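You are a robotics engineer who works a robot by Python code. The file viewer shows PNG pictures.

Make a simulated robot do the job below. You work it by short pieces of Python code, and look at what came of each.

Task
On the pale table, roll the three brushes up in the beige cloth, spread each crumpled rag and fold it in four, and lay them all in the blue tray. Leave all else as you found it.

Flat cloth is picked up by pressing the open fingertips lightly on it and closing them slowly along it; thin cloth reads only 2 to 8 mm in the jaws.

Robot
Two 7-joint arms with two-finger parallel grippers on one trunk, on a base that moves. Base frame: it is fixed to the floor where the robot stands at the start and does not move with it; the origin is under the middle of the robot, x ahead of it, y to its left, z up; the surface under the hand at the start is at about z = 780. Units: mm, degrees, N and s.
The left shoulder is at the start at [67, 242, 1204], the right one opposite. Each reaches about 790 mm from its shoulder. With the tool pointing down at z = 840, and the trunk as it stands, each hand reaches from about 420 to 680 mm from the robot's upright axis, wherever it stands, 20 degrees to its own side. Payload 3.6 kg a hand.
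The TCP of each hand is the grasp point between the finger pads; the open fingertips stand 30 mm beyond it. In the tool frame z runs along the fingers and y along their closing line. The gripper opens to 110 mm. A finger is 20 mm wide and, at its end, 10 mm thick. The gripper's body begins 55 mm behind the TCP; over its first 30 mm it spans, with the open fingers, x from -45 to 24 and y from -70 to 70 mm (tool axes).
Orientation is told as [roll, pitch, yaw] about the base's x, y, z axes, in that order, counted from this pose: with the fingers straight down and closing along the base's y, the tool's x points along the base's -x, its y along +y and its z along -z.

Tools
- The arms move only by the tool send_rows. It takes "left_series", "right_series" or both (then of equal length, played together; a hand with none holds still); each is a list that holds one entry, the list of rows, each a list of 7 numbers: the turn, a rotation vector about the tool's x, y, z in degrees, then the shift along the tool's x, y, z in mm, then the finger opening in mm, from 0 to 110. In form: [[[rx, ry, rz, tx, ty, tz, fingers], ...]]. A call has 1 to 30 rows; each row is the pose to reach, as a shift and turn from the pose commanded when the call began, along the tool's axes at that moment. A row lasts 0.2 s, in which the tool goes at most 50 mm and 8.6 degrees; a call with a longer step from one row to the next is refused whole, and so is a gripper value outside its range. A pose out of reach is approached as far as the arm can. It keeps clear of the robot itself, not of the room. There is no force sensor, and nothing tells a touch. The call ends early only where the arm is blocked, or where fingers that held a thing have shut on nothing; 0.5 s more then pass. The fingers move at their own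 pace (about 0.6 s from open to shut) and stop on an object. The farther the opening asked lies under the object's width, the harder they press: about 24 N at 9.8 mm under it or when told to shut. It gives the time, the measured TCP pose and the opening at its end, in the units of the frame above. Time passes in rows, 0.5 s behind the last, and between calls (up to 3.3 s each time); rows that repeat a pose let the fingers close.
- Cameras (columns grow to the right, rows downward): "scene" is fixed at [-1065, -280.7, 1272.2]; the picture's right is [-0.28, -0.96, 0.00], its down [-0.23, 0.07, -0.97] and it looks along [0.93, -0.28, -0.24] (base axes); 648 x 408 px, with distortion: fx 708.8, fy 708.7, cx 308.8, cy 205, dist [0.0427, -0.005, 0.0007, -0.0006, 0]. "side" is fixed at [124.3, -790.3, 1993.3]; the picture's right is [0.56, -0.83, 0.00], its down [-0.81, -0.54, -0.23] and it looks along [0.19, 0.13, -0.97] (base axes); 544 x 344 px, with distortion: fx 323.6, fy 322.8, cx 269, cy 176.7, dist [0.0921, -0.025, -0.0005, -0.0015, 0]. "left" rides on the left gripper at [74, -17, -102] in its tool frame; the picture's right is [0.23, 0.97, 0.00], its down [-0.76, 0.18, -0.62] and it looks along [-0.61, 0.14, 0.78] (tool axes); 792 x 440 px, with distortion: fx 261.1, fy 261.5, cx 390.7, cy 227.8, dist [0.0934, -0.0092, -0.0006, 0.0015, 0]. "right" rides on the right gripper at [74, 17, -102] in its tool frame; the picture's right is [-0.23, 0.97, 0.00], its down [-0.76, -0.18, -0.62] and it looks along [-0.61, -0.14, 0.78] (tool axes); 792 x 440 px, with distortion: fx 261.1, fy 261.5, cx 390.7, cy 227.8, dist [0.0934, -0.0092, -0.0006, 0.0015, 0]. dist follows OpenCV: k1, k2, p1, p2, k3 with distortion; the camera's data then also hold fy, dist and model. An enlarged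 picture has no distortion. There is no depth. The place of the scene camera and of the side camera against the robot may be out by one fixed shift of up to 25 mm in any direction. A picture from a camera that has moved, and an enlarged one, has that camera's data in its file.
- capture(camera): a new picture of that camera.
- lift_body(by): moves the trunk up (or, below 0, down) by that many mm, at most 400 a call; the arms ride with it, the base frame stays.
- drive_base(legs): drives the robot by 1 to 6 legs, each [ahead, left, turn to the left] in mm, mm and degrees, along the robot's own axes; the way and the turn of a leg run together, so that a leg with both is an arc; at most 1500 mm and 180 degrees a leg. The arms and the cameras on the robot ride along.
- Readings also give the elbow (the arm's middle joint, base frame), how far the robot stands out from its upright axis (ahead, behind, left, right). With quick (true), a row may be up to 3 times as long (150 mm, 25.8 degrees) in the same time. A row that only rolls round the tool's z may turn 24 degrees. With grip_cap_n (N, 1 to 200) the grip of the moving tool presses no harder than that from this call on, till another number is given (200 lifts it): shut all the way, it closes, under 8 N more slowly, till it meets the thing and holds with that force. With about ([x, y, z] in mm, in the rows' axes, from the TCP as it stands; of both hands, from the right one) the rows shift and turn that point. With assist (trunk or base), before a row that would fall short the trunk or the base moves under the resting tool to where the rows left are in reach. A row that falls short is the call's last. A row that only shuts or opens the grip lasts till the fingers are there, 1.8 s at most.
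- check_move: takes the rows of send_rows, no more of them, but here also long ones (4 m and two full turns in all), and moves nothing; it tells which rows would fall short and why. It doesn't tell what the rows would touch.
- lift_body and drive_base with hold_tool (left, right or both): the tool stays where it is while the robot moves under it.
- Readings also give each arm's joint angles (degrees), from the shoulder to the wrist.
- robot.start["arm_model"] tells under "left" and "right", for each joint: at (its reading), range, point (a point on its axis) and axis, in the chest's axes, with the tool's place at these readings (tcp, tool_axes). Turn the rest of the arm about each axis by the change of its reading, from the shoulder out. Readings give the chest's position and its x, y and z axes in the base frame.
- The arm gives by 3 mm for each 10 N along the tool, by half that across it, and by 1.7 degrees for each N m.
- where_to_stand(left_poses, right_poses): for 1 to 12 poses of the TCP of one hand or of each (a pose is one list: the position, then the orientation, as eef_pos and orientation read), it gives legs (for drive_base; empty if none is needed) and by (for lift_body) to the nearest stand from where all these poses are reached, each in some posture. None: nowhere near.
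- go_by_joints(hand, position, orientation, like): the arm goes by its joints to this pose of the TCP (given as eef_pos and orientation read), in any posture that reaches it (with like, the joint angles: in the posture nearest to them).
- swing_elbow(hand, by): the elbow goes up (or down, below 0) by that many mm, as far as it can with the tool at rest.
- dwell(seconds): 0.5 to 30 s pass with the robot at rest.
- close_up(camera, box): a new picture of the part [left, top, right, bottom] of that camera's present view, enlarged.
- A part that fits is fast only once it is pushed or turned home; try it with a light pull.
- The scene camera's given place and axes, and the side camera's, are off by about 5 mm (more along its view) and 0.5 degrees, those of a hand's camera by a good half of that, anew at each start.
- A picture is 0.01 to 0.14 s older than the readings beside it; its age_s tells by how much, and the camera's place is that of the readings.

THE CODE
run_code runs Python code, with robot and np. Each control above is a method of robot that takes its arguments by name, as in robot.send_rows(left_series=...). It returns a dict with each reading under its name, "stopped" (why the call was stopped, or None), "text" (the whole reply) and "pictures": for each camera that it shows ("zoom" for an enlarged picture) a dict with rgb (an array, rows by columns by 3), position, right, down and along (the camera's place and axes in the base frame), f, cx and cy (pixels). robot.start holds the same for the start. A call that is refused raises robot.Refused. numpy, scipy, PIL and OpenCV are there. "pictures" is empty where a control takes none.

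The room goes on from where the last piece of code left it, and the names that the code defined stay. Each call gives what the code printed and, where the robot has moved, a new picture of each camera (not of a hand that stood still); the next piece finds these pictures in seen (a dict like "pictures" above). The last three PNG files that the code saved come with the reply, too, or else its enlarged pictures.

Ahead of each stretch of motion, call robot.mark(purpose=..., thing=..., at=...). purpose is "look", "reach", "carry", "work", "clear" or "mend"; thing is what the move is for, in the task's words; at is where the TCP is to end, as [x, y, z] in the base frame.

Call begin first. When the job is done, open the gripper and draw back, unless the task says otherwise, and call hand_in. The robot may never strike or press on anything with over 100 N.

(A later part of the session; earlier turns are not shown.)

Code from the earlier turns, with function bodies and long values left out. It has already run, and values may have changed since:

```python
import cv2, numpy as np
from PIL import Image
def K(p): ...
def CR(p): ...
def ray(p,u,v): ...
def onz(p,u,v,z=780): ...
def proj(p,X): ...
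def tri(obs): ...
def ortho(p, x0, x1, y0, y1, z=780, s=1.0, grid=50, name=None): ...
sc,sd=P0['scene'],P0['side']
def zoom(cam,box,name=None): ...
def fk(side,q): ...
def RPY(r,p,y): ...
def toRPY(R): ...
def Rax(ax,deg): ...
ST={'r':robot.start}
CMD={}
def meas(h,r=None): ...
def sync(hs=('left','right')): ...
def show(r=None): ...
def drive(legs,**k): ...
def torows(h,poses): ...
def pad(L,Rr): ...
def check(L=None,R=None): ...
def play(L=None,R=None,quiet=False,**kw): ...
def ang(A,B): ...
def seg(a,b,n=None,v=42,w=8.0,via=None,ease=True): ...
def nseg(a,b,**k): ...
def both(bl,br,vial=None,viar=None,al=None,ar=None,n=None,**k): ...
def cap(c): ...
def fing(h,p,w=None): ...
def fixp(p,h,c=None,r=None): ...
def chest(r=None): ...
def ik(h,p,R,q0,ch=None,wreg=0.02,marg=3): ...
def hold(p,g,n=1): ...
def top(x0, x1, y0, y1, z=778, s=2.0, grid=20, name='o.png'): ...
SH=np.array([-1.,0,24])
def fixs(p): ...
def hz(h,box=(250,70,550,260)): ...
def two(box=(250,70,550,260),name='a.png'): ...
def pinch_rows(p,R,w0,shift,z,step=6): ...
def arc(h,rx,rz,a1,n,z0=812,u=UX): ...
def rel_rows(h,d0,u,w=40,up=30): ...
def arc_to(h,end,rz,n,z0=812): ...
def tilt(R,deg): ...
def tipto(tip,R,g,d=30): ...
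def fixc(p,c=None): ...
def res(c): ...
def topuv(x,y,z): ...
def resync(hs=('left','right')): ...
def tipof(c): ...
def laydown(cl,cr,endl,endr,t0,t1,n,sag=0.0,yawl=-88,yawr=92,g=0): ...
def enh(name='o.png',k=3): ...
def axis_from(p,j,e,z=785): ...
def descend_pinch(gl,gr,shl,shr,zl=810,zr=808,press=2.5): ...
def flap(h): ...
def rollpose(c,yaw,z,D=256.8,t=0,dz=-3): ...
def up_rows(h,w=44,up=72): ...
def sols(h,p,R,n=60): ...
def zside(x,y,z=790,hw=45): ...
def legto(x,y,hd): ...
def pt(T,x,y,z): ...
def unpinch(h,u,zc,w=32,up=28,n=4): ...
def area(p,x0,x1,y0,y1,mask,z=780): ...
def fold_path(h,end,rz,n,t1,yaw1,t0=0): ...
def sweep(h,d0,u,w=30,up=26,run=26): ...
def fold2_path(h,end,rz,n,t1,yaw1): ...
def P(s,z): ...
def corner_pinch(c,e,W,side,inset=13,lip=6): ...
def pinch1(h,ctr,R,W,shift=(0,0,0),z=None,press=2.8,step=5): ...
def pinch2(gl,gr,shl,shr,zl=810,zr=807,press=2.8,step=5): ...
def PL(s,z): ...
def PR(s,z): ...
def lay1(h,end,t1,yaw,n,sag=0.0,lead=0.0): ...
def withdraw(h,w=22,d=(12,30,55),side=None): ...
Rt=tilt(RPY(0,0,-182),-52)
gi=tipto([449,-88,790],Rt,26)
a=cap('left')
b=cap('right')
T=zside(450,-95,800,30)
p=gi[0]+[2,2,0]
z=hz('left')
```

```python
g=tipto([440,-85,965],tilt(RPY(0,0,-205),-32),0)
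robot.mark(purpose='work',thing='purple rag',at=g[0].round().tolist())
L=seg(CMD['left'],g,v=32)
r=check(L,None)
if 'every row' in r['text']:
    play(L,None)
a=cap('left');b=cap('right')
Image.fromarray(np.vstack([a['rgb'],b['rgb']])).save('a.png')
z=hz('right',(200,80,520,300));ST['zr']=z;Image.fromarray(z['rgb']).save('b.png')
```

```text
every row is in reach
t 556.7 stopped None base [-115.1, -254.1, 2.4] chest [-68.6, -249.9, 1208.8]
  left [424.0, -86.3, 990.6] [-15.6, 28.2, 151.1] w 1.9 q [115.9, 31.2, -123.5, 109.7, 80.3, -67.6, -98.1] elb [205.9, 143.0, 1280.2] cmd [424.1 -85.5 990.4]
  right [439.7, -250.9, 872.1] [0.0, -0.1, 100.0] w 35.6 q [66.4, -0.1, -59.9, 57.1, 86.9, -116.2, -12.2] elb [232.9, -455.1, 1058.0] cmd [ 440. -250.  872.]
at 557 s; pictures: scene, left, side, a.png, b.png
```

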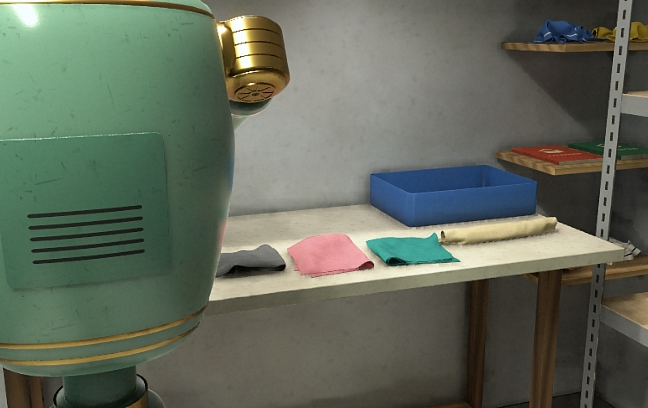

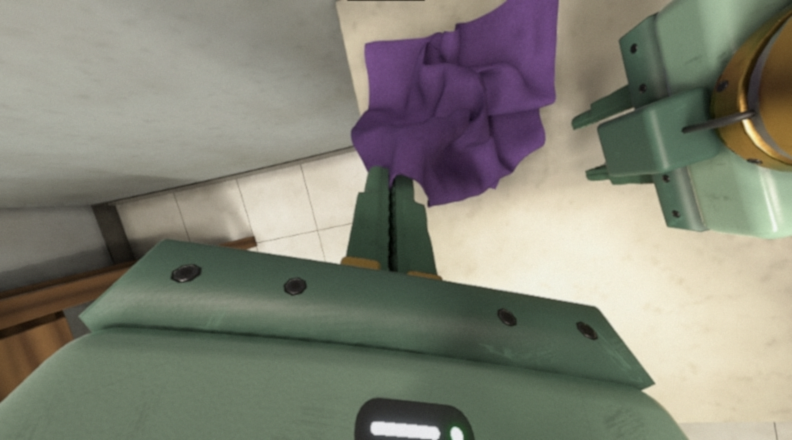

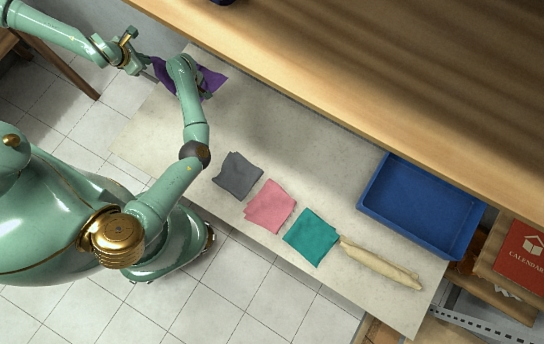

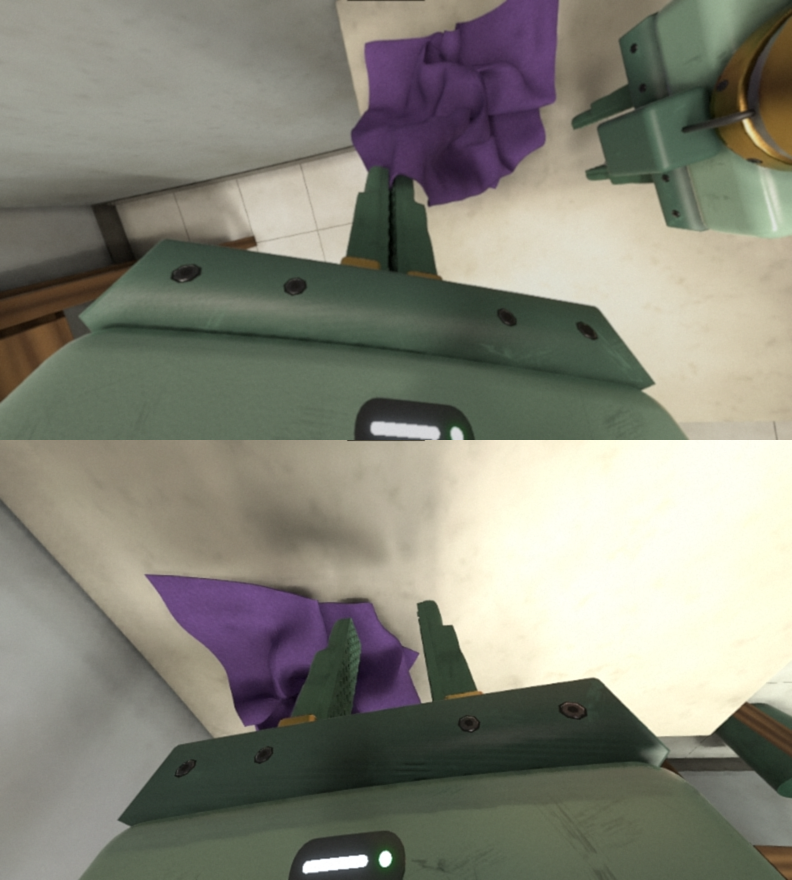

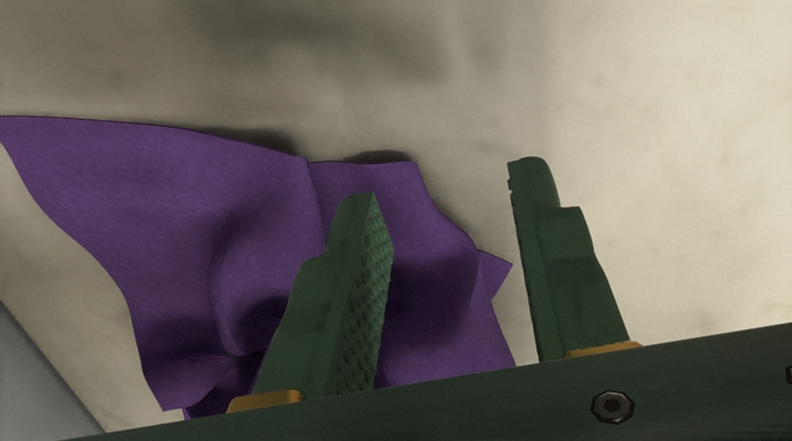

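```python
z=hz('left',(330,0,630,220));ST['zl']=z;Image.fromarray(z['rgb']).save('a.png')
z2=hz('right',(320,130,470,270));ST['zr2']=z2;Image.fromarray(z2['rgb']).save('b.png')
print(z['rgb'].shape,z2['rgb'].shape)
print(onz(ST['zr'],512,264,780),onz(ST['zr'],0,116,780))
ortho(z,380,660,-320,-40,s=3,grid=20,name='o.png');
```

```text
(441, 792, 3) (441, 792, 3)
[ 415.73327574 -186.45479084  780.        ] [ 603.10787699 -262.89261619  780.        ]
at 557 s; pictures: a.png, b.png, o.png
```

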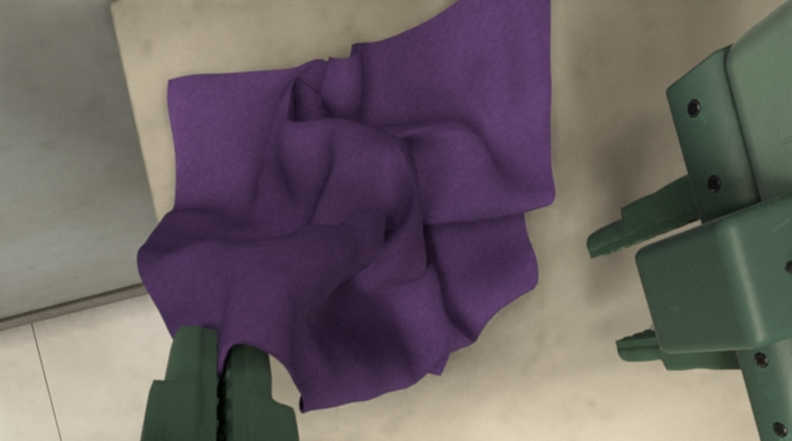

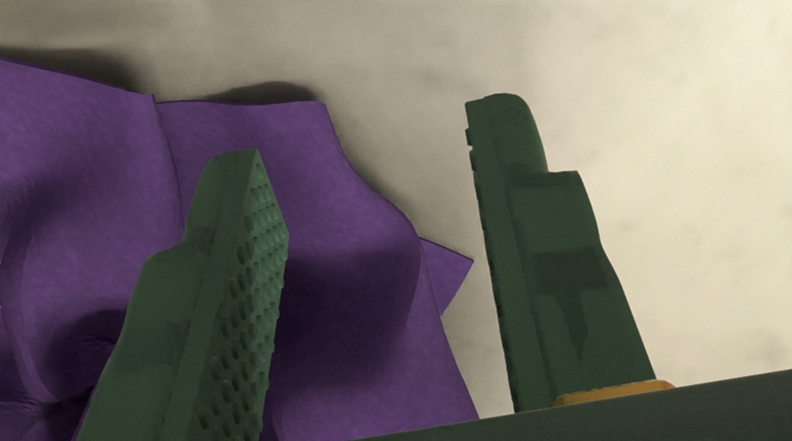

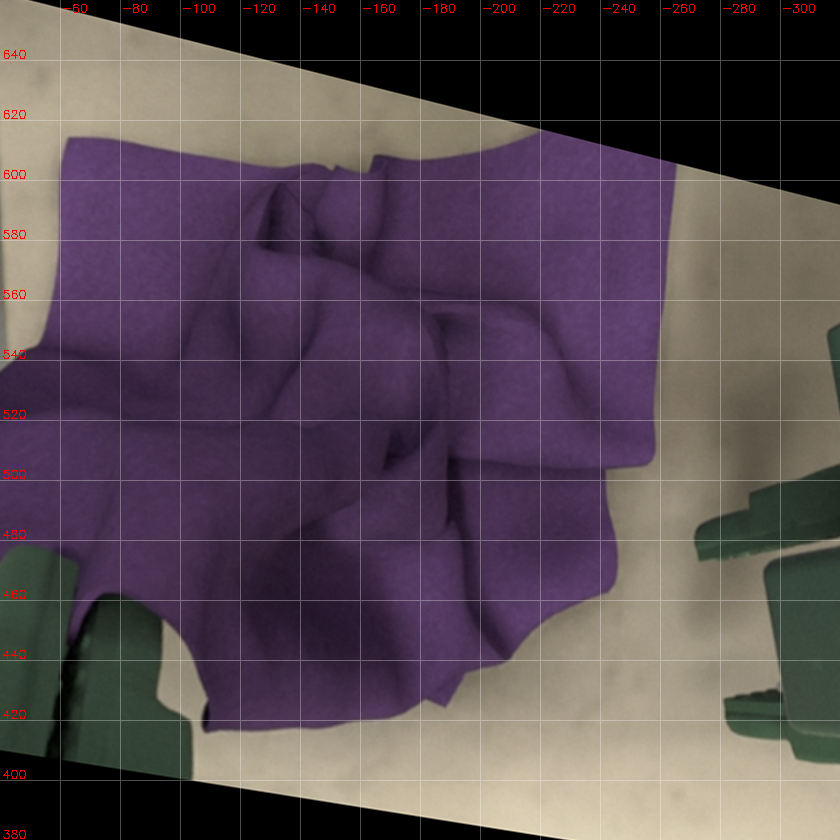

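```python
def enh(im,lo=1,hi=99.5):
    g=im.astype(float); m=(g[...,2]>g[...,1]*1.15)
    v=g.mean(2); a,b=np.percentile(v[m],[lo,hi]); o=np.clip((v-a)/(b-a),0,1.15)/1.15*255
    return np.dstack([o,o,o]).astype(np.uint8)
z=hz('left',(420,110,570,215));z2=hz('right',(330,145,450,270))
Image.fromarray(np.vstack([z['rgb'],enh(z['rgb'])])).save('a.png')
Image.fromarray(np.vstack([z2['rgb'],enh(z2['rgb'])])).save('b.png')
ST['z1'],ST['z2']=z,z2
```

```text
at 557 s; pictures: a.png, b.png
```

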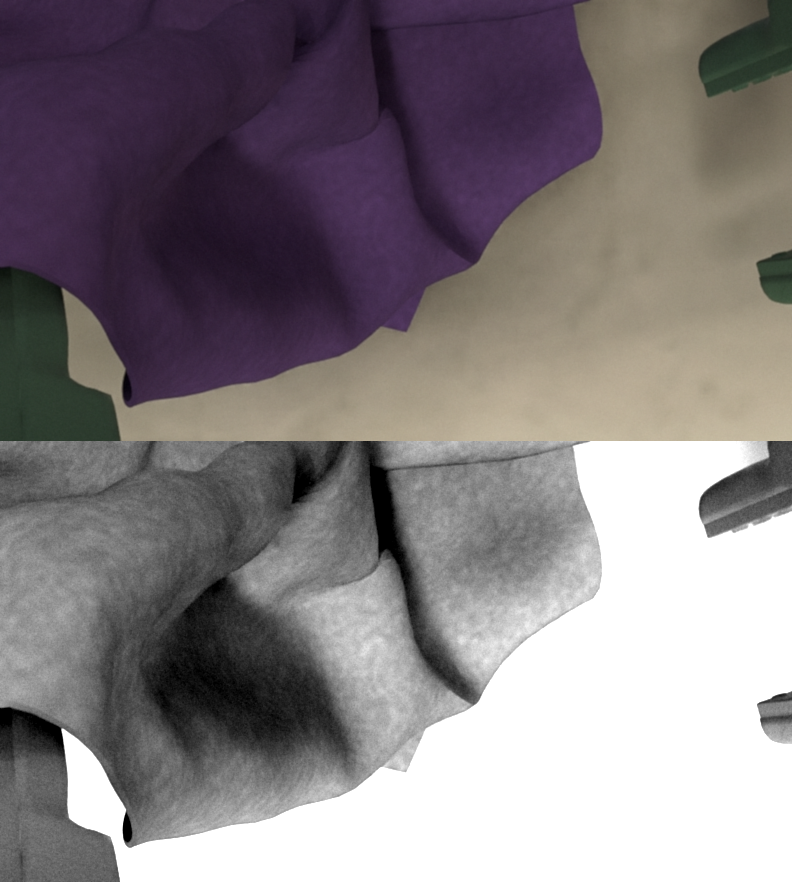

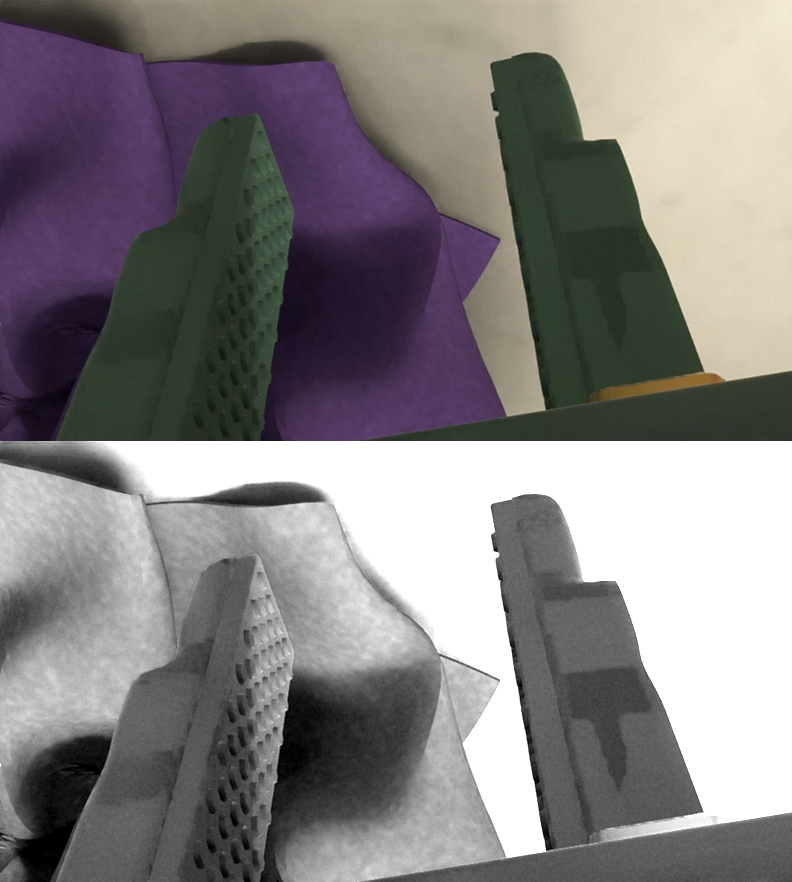

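```python
g=tipto([490,-80,1000],tilt(RPY(0,0,-205),-32),0)
robot.mark(purpose='work',thing='purple rag',at=g[0].round().tolist())
L=seg(CMD['left'],g,v=25)
r=check(L,None)
if 'every row' in r['text']:
    play(L,None)
a=cap('left');b=cap('right')
Image.fromarray(np.vstack([a['rgb'],b['rgb']])).save('a.png')
z=hz('right',(250,100,520,290));ST['zr']=z
z1=hz('left',(340,60,600,260));ST['zl']=z1
Image.fromarray(np.vstack([z1['rgb'],z['rgb']])).save('b.png')
```

```text
every row is in reach
t 558.2 stopped None base [-115.1, -254.1, 2.4] chest [-68.6, -250.0, 1208.8]
  left [474.3, -81.7, 1025.6] [-15.6, 28.2, 151.2] w 1.9 q [116.9, 29.2, -120.4, 97.8, 89.5, -65.9, -111.8] elb [210.0, 132.0, 1288.0] cmd [ 474.1  -80.5 1025.4]
  right [439.8, -251.1, 872.1] [0.0, -0.1, 100.0] w 35.6 q [66.4, -0.1, -59.9, 57.1, 86.9, -116.2, -12.2] elb [232.9, -455.1, 1058.0] cmd [ 440. -250.  872.]
at 559 s; pictures: scene, left, side, a.png, b.png
```

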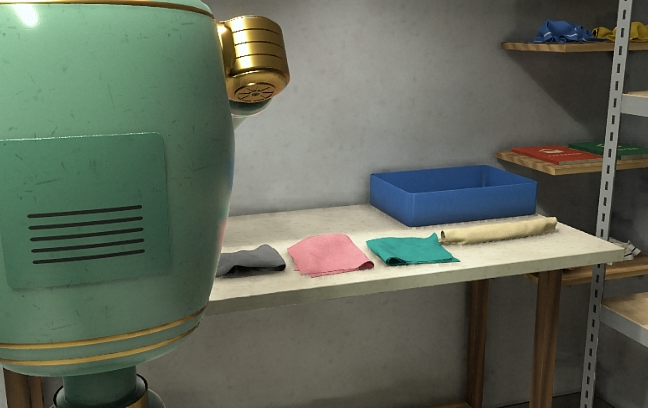

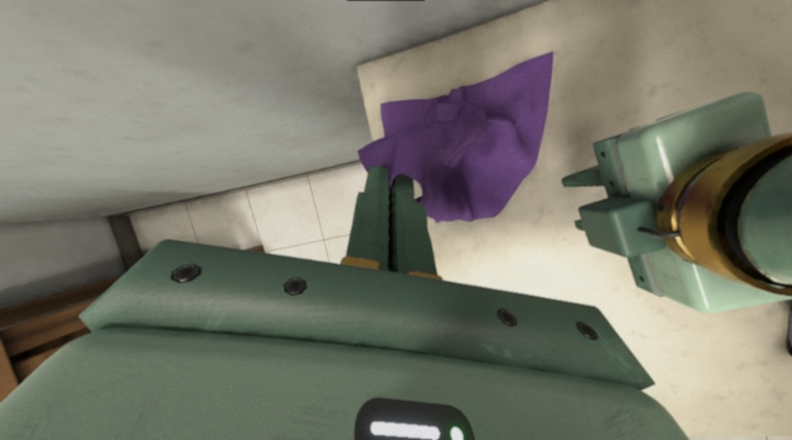

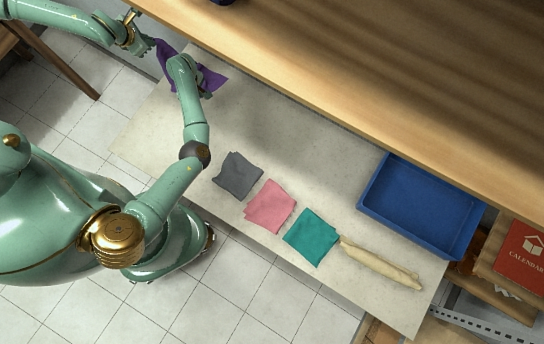

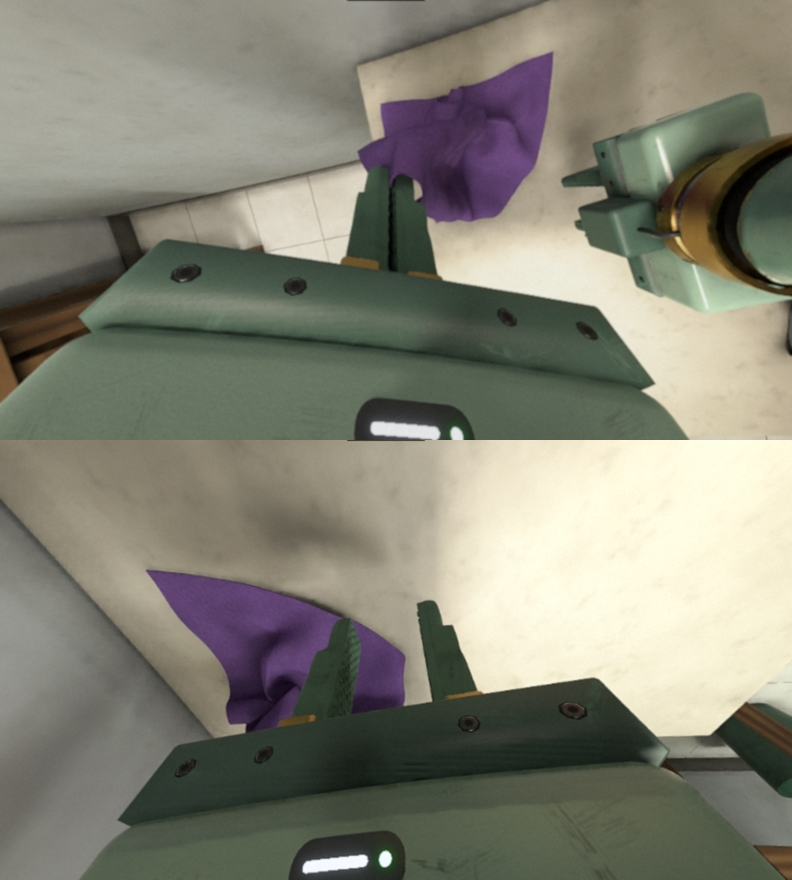

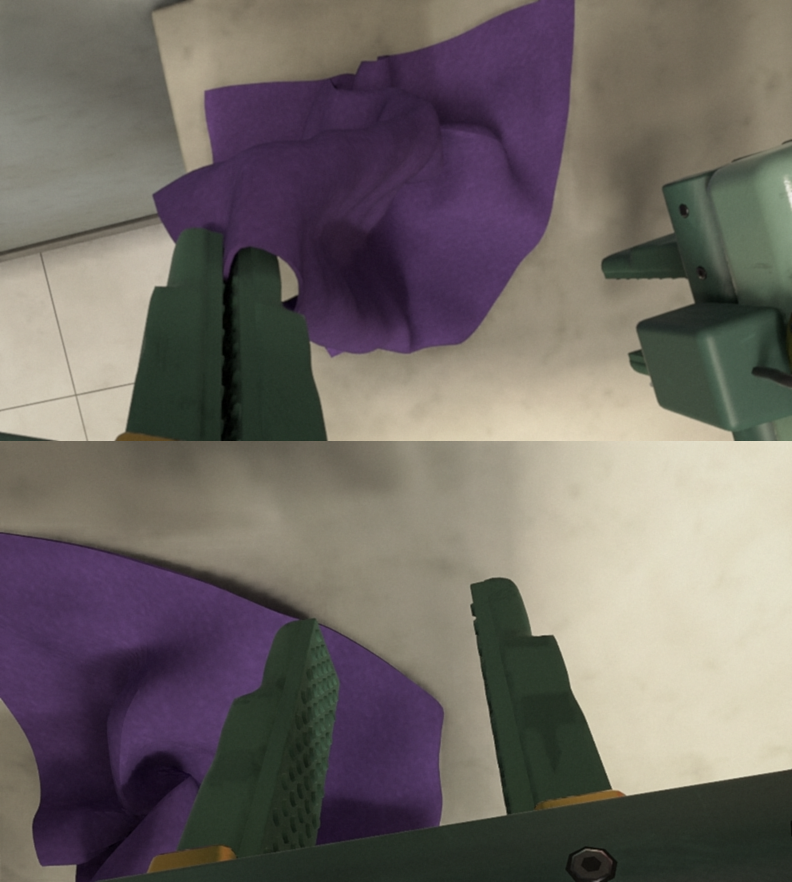

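```python
T=zside(470,-130,850,45);Image.fromarray(T['rgb']).resize((1088,688),Image.LANCZOS).save('a.png')
z=hz('left',(385,140,520,235));Image.fromarray(np.vstack([z['rgb'],enh(z['rgb'])])).save('b.png');ST['z1']=z
zl=ST['zl']
for nm,uv in dict(K=(333,356),P=(465,342),B=(205,90),Cc=(574,-5)).items(): print(nm,onz(zl,*uv,780).round())
```

```text
K [ 441. -112.  780.]
P [ 437. -190.  780.]
B [611. -61. 780.]
Cc [ 617. -269.  780.]
at 559 s; pictures: a.png, b.png
```

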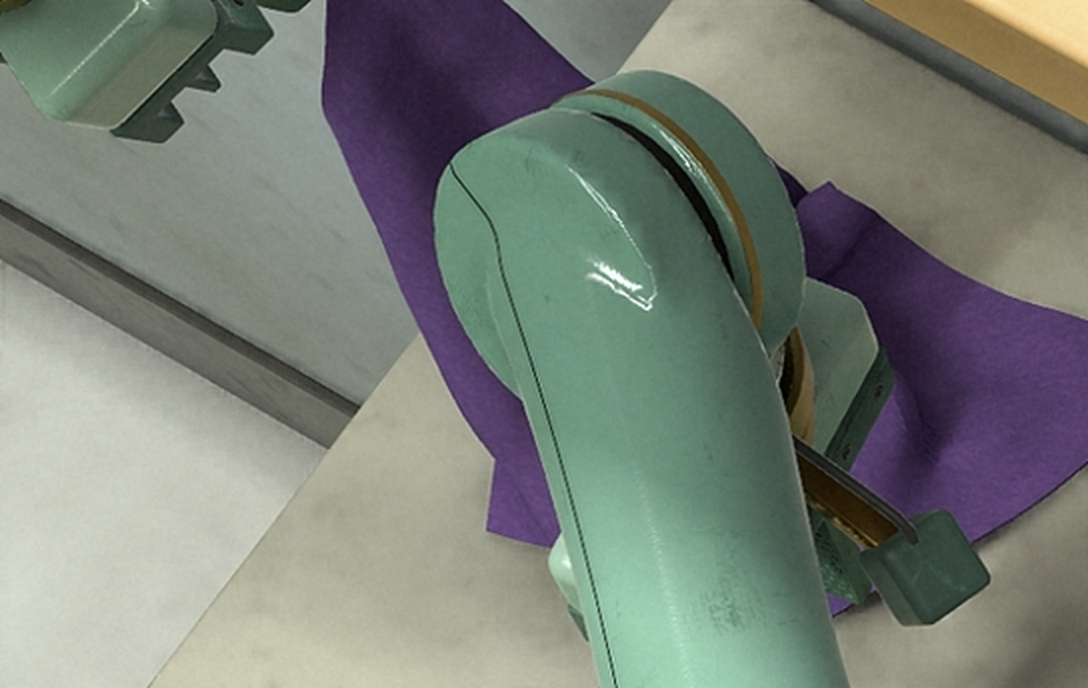

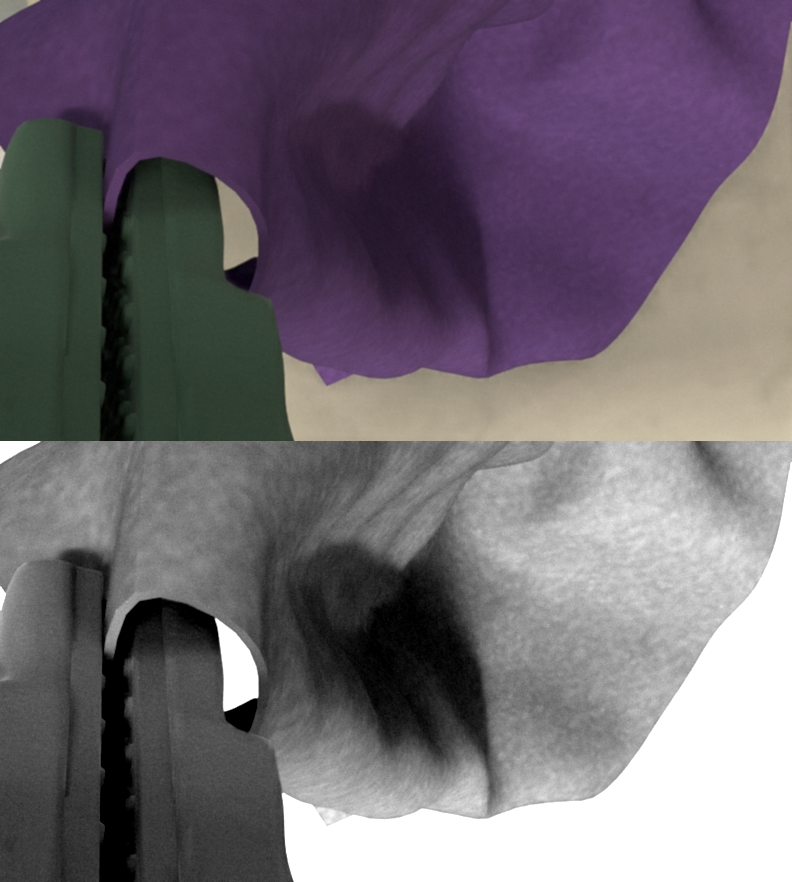

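```python
gl=tipto([480,-205,1115],tilt(RPY(0,0,-205),-32),0)
gr=tipto([365,-300,865],tilt(RPY(0,0,190),-45),44)
L,R=both(gl,gr,vial=[CMD['left'][0]+[-10,-10,85]],viar=[CMD['right'][0]+[-50,-50,15]],v=35)
print(len(L)); r=check(L,R)
```

```text
14
every row is in reach
at 559 s; pictures: scene, side
```

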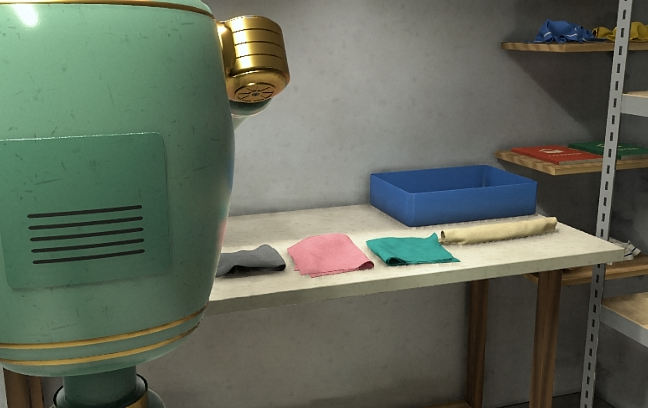

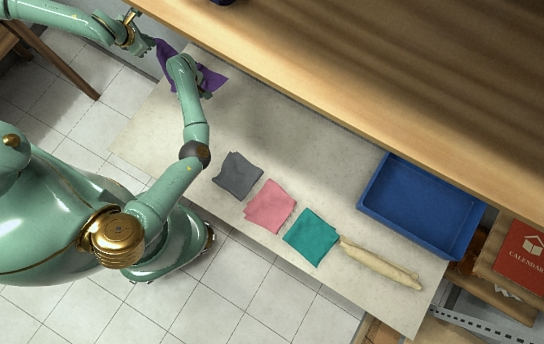

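```python
gl=tipto([460,-195,1112],tilt(RPY(0,0,-205),-32),0)
gr=tipto([345,-275,868],tilt(RPY(0,0,190),-42),44)
L,R=both(gl,gr,vial=[CMD['left'][0]+[-10,-5,85]],viar=[CMD['right'][0]+[-60,-40,15]],v=35)
q=np.array(ST['r']['right_joint angles'])
for x in R:
    q,e,el=ik('right',x[0],x[1],q)
print(q.round(),e,el.round())
r=check(L,R)
if 'every row' in r['text'] and el[2]>900:
    robot.mark(purpose='work',thing='purple rag',at=gl[0].round().tolist())
    play(L,R)
    a=cap('left');b=cap('right')
    Image.fromarray(np.vstack([a['rgb'],b['rgb']])).save('a.png')
    T=zside(460,-200,880,50);ST['T']=T;Image.fromarray(T['rgb']).save('b.png')
```

```text
[  64.   21.  -92.  117.   53. -117.  -55.] 0.0012670312329024014 [ 213. -568. 1040.]
every row is in reach
t 561.8 stopped None base [-115.1, -254.1, 2.4] chest [-68.6, -250.1, 1209.3]
  left [444.3, -197.4, 1137.0] [-15.6, 28.2, 151.1] w 1.9 q [129.5, 13.3, -114.5, 93.3, 110.6, -77.2, -105.0] elb [208.0, 48.1, 1361.9] cmd [ 444.1 -195.5 1137.4]
  right [325.5, -276.5, 890.6] [7.3, 41.4, -167.2] w 44.8 q [63.3, 21.6, -91.3, 117.2, 52.9, -117.2, -56.2] elb [210.9, -569.9, 1037.9] cmd [ 324.9 -275.6  890.3]
at 563 s; pictures: scene, right, left, side, a.png, b.png
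```

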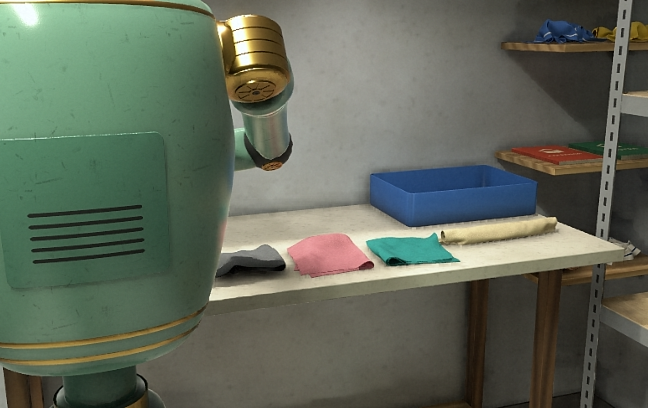

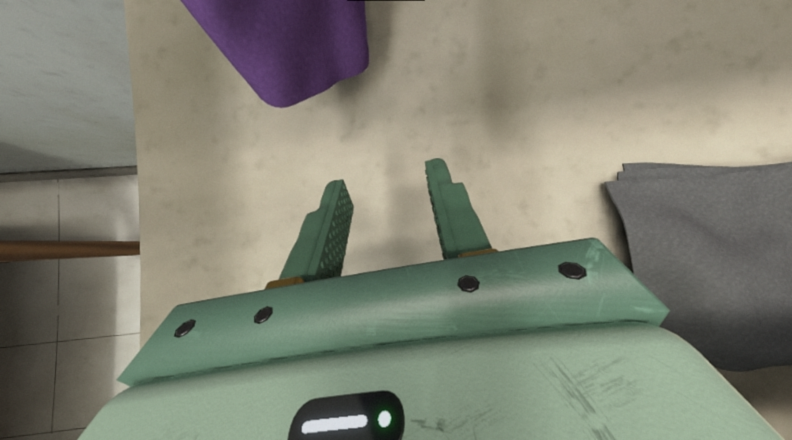

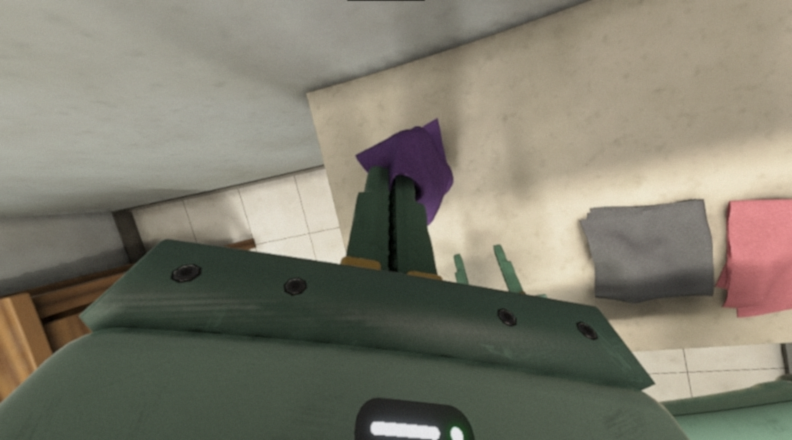

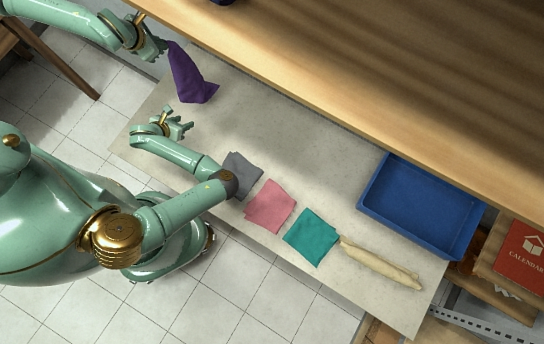

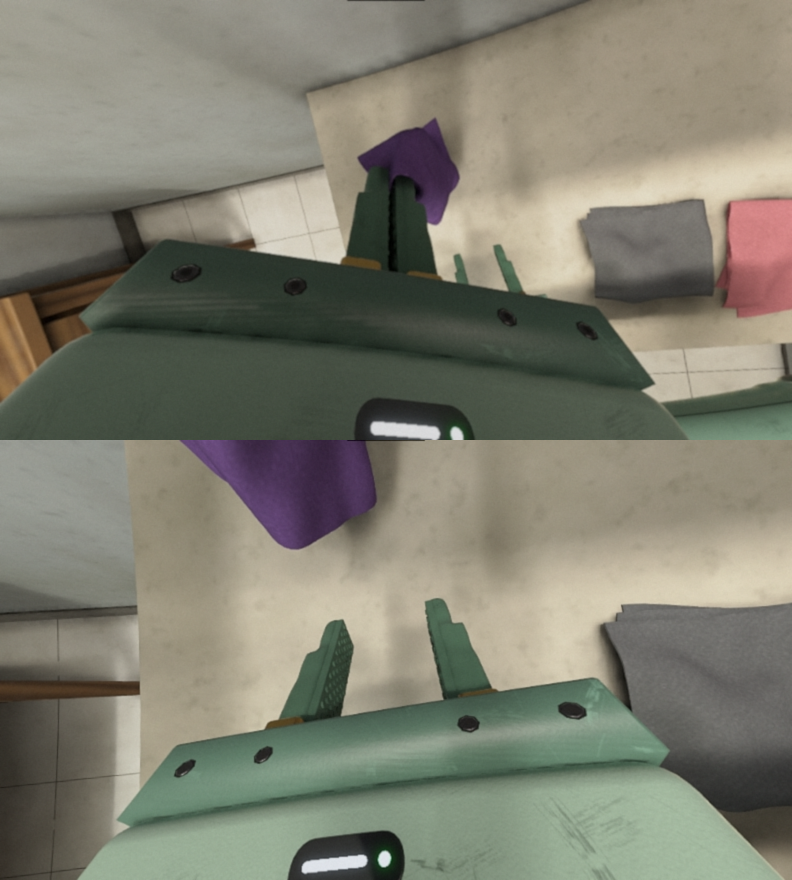

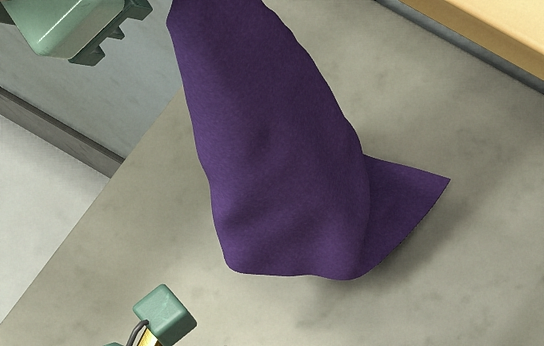

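```python
z=hz('right',(170,0,400,130));ST['zr']=z
Image.fromarray(np.vstack([z['rgb'],enh(z['rgb'])])).save('a.png')
T=zside(450,-200,840,30);ST['T']=T;Image.fromarray(np.vstack([T['rgb'],enh(T['rgb'])])).resize((816,1032),Image.LANCZOS).save('b.png')
z1=hz('left',(330,105,490,235));ST['zl']=z1
Image.fromarray(np.vstack([z1['rgb'],enh(z1['rgb'])])).save('c.png')
```

```text
at 564 s; pictures: a.png, b.png, c.png
```

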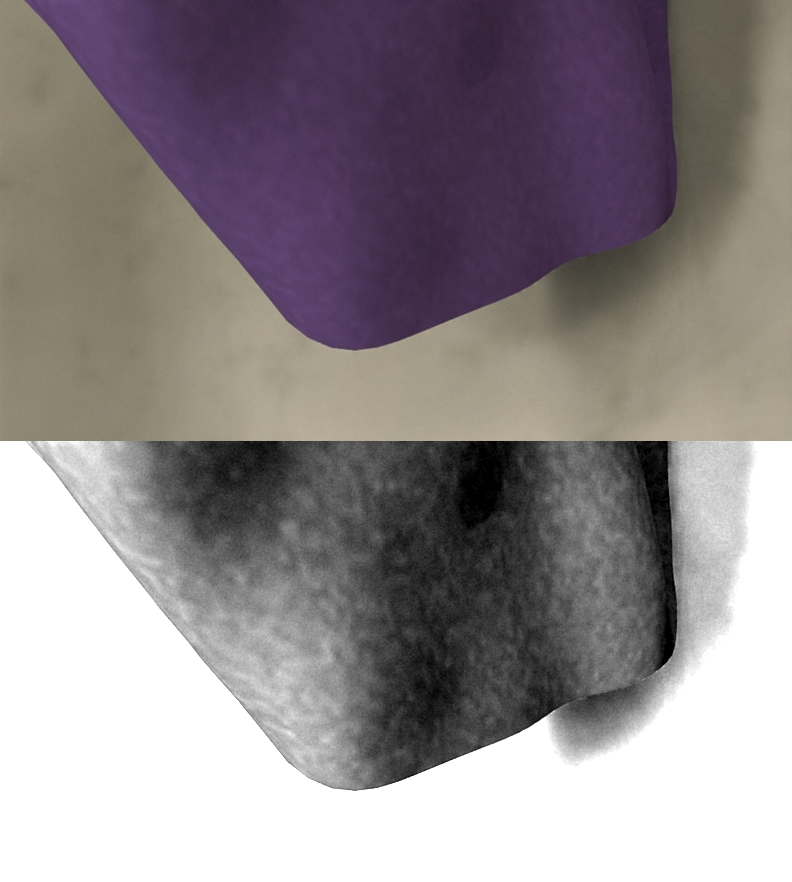

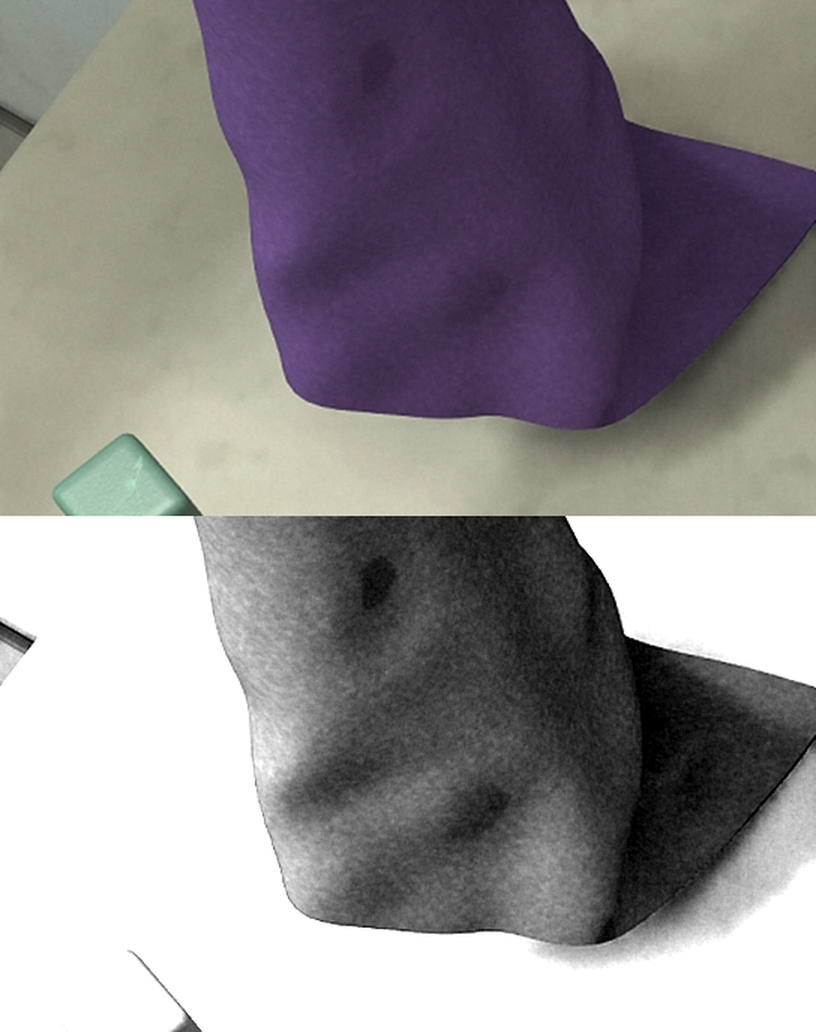

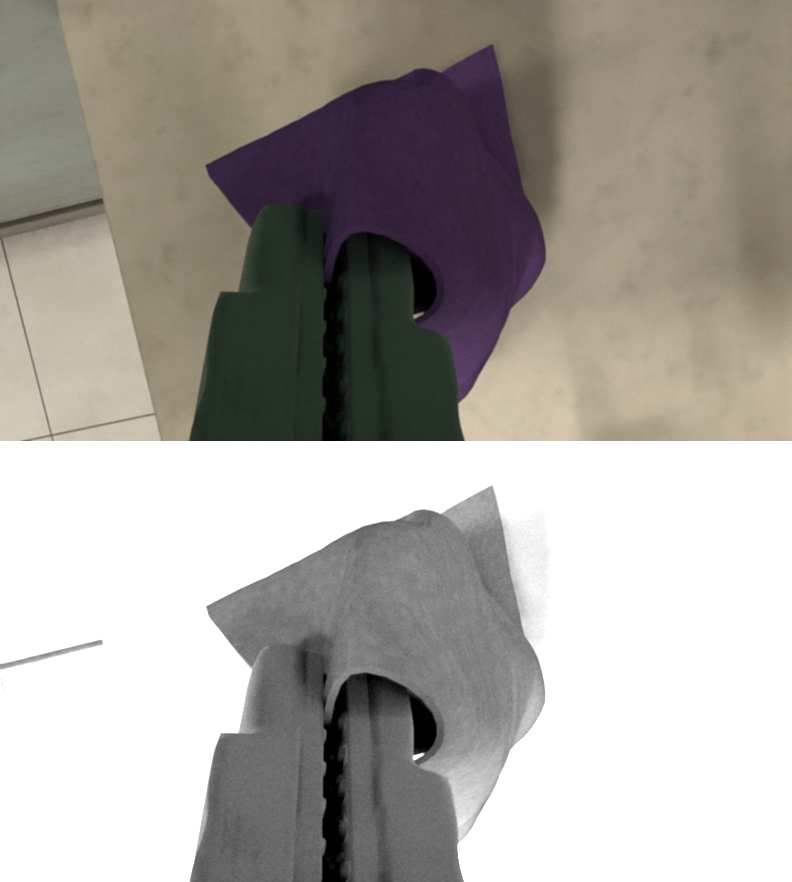

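```python
z1=ST['zl'];o=np.array(z1['position']);d=ray(z1,208,167);tp=tipof(meas('left'))
for t in range(300,460,20):
    X=o+d*t;print(t,X.round(),np.linalg.norm(X-tp).round())
gl=tipto([470,-215,1150],tilt(RPY(0,0,-88),-35),0)
L=seg(CMD['left'],gl,v=35,w=8.3)
q=np.array(ST['r']['left_joint angles'])
for x in L:
    q,e,el=ik('left',x[0],x[1],q)
print(len(L),q.round(),e,el.round())
r=check(L,None)
if 'every row' in r['text'] and el[2]<1420:
    robot.mark(purpose='work',thing='purple rag',at=gl[0].round().tolist())
    play(L,None)
    a=cap('left');b=cap('right')
    Image.fromarray(np.vstack([a['rgb'],b['rgb']])).save('a.png')
    T=zside(460,-210,900,50);ST['T']=T;Image.fromarray(T['rgb']).save('b.png')
```

```text
300 [ 507. -148.  973.] 155.0
320 [ 511. -144.  953.] 174.0
340 [ 514. -139.  934.] 194.0
360 [ 518. -135.  915.] 214.0
380 [ 521. -130.  896.] 234.0
400 [ 525. -126.  877.] 254.0
420 [ 529. -121.  858.] 274.0
440 [ 532. -117.  838.] 294.0
15 [ 143.    3. -129.   89.  122.  -62.    3.] 0.0008964255766107148 [ 172.   -4. 1419.]
every row is in reach
t 567.4 stopped None base [-115.1, -254.1, 2.4] chest [-68.4, -250.3, 1208.6]
  left [453.0, -217.6, 1174.6] [35.1, -0.2, -87.9] w 1.9 q [141.9, 4.4, -126.3, 88.4, 120.2, -64.7, 4.7] elb [177.1, 1.1, 1413.0] cmd [ 452.8 -215.5 1174.6]
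  right [325.1, -276.3, 890.2] [7.1, 41.3, -167.4] w 44.8 q [63.3, 21.6, -91.2, 117.3, 53.1, -117.5, -56.0] elb [211.1, -569.0, 1037.0] cmd [ 324.9 -275.6  890.3]
at 568 s; pictures: scene, left, side, a.png, b.png
```

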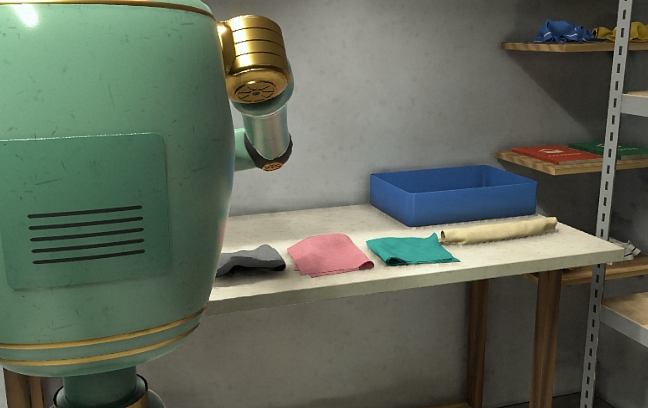

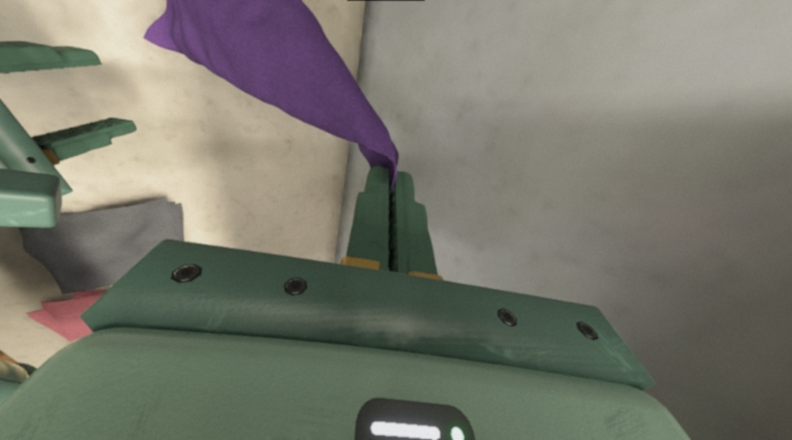

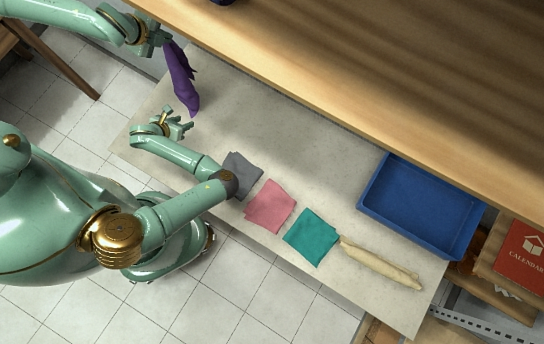

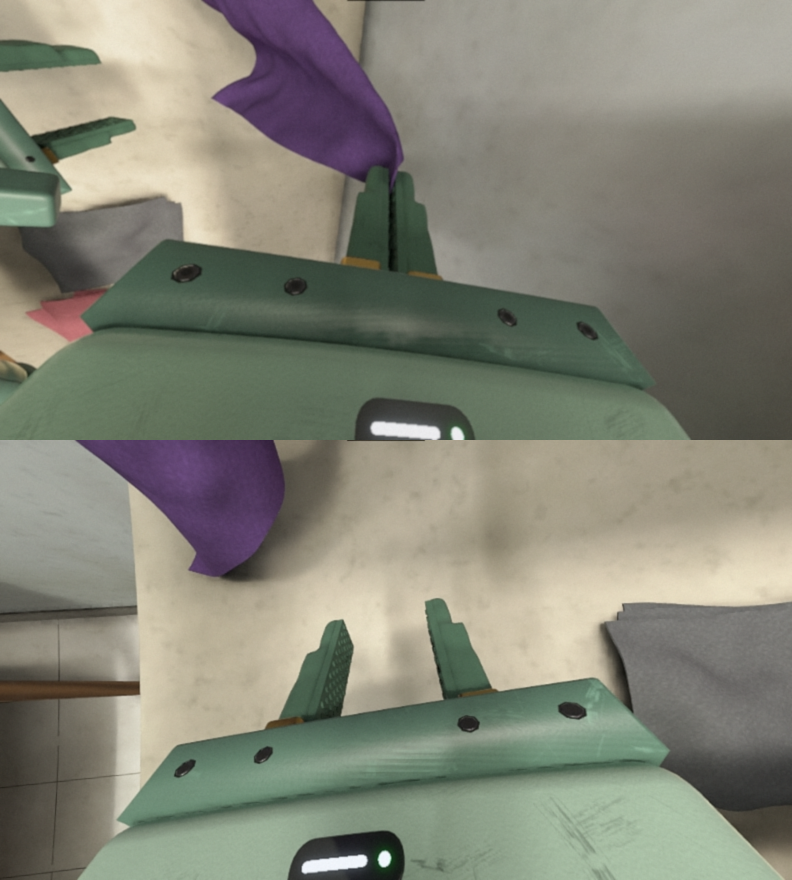

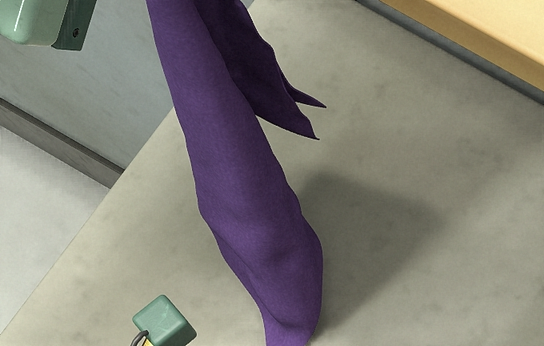

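```python
a=cap('left');b=cap('right')
Image.fromarray(np.vstack([a['rgb'],b['rgb']])).save('a.png')
T=zside(460,-210,900,55);ST['T']=T;Image.fromarray(T['rgb']).save('b.png')
```

```text
at 571 s; pictures: a.png, b.png
```

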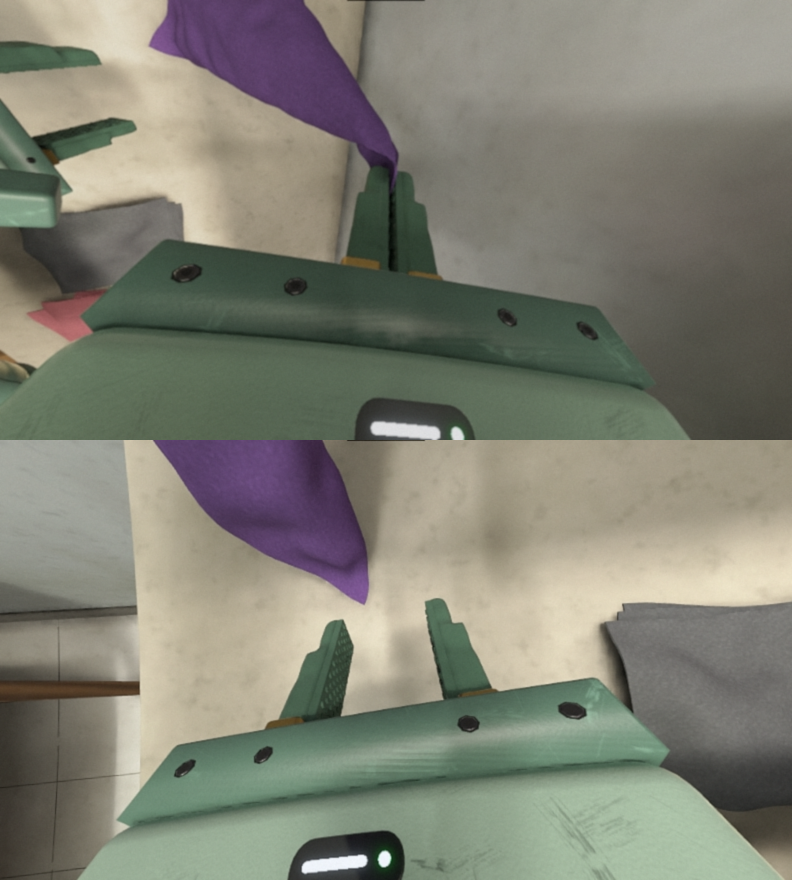

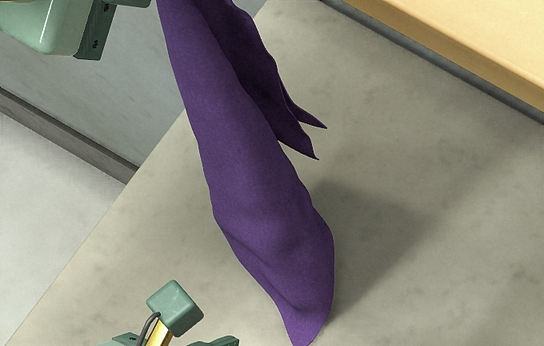

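```python
ims=[];u,v=proj(sd,[[470,-210,900+SH[2]]])[0]
for i in range(6):
    r=robot.capture(camera='side'); p=r['pictures']['side']; 
    ims.append(cv2.resize(p['rgb'][int(v-45):int(v+55),int(u-45):int(u+45)],None,fx=3,fy=3,interpolation=cv2.INTER_CUBIC)); print(r.get('t'))
Image.fromarray(np.vstack([np.hstack(ims[:3]),np.hstack(ims[3:])])).save('a.png')
```

```text
None
None
None
None
None
None
at 571 s; pictures: a.png
```

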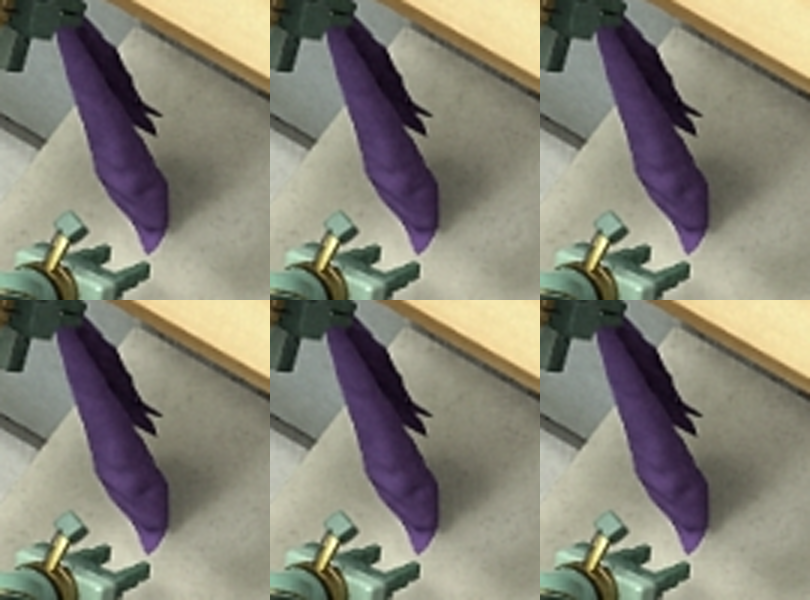

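```python
a=fixp(cap('left'),'left');b=fixp(cap('right'),'right');T=zside(470,-210,880,60);ST['T']=T
tp=tipof(meas('left'));print('tip',tp)
print('near corner',tri([(a,150,45),(b,365,163)]))
X=tri([(a,150,45),(b,365,163)])[0];print(np.linalg.norm(X-tp),proj(T,[X]))
T2=zside(530,-190,890,22);ST['T2']=T2
Image.fromarray(np.vstack([T['rgb'],T2['rgb'],enh(T2['rgb'])])).save('b.png')
zl=hz('left',(120,0,420,190));ST['zl']=zl;Image.fromarray(np.vstack([zl['rgb'],enh(zl['rgb'])])).save('a.png')
```

```text
tip [ 470.24171174 -217.05350897 1150.05565801]
near corner (array([ 392.5740223 , -250.58922584,  769.47324144]), [3.5, 3.5])
389.8716328341999 [[284.18008661 326.353323  ]]
at 571 s; pictures: b.png, a.png
```

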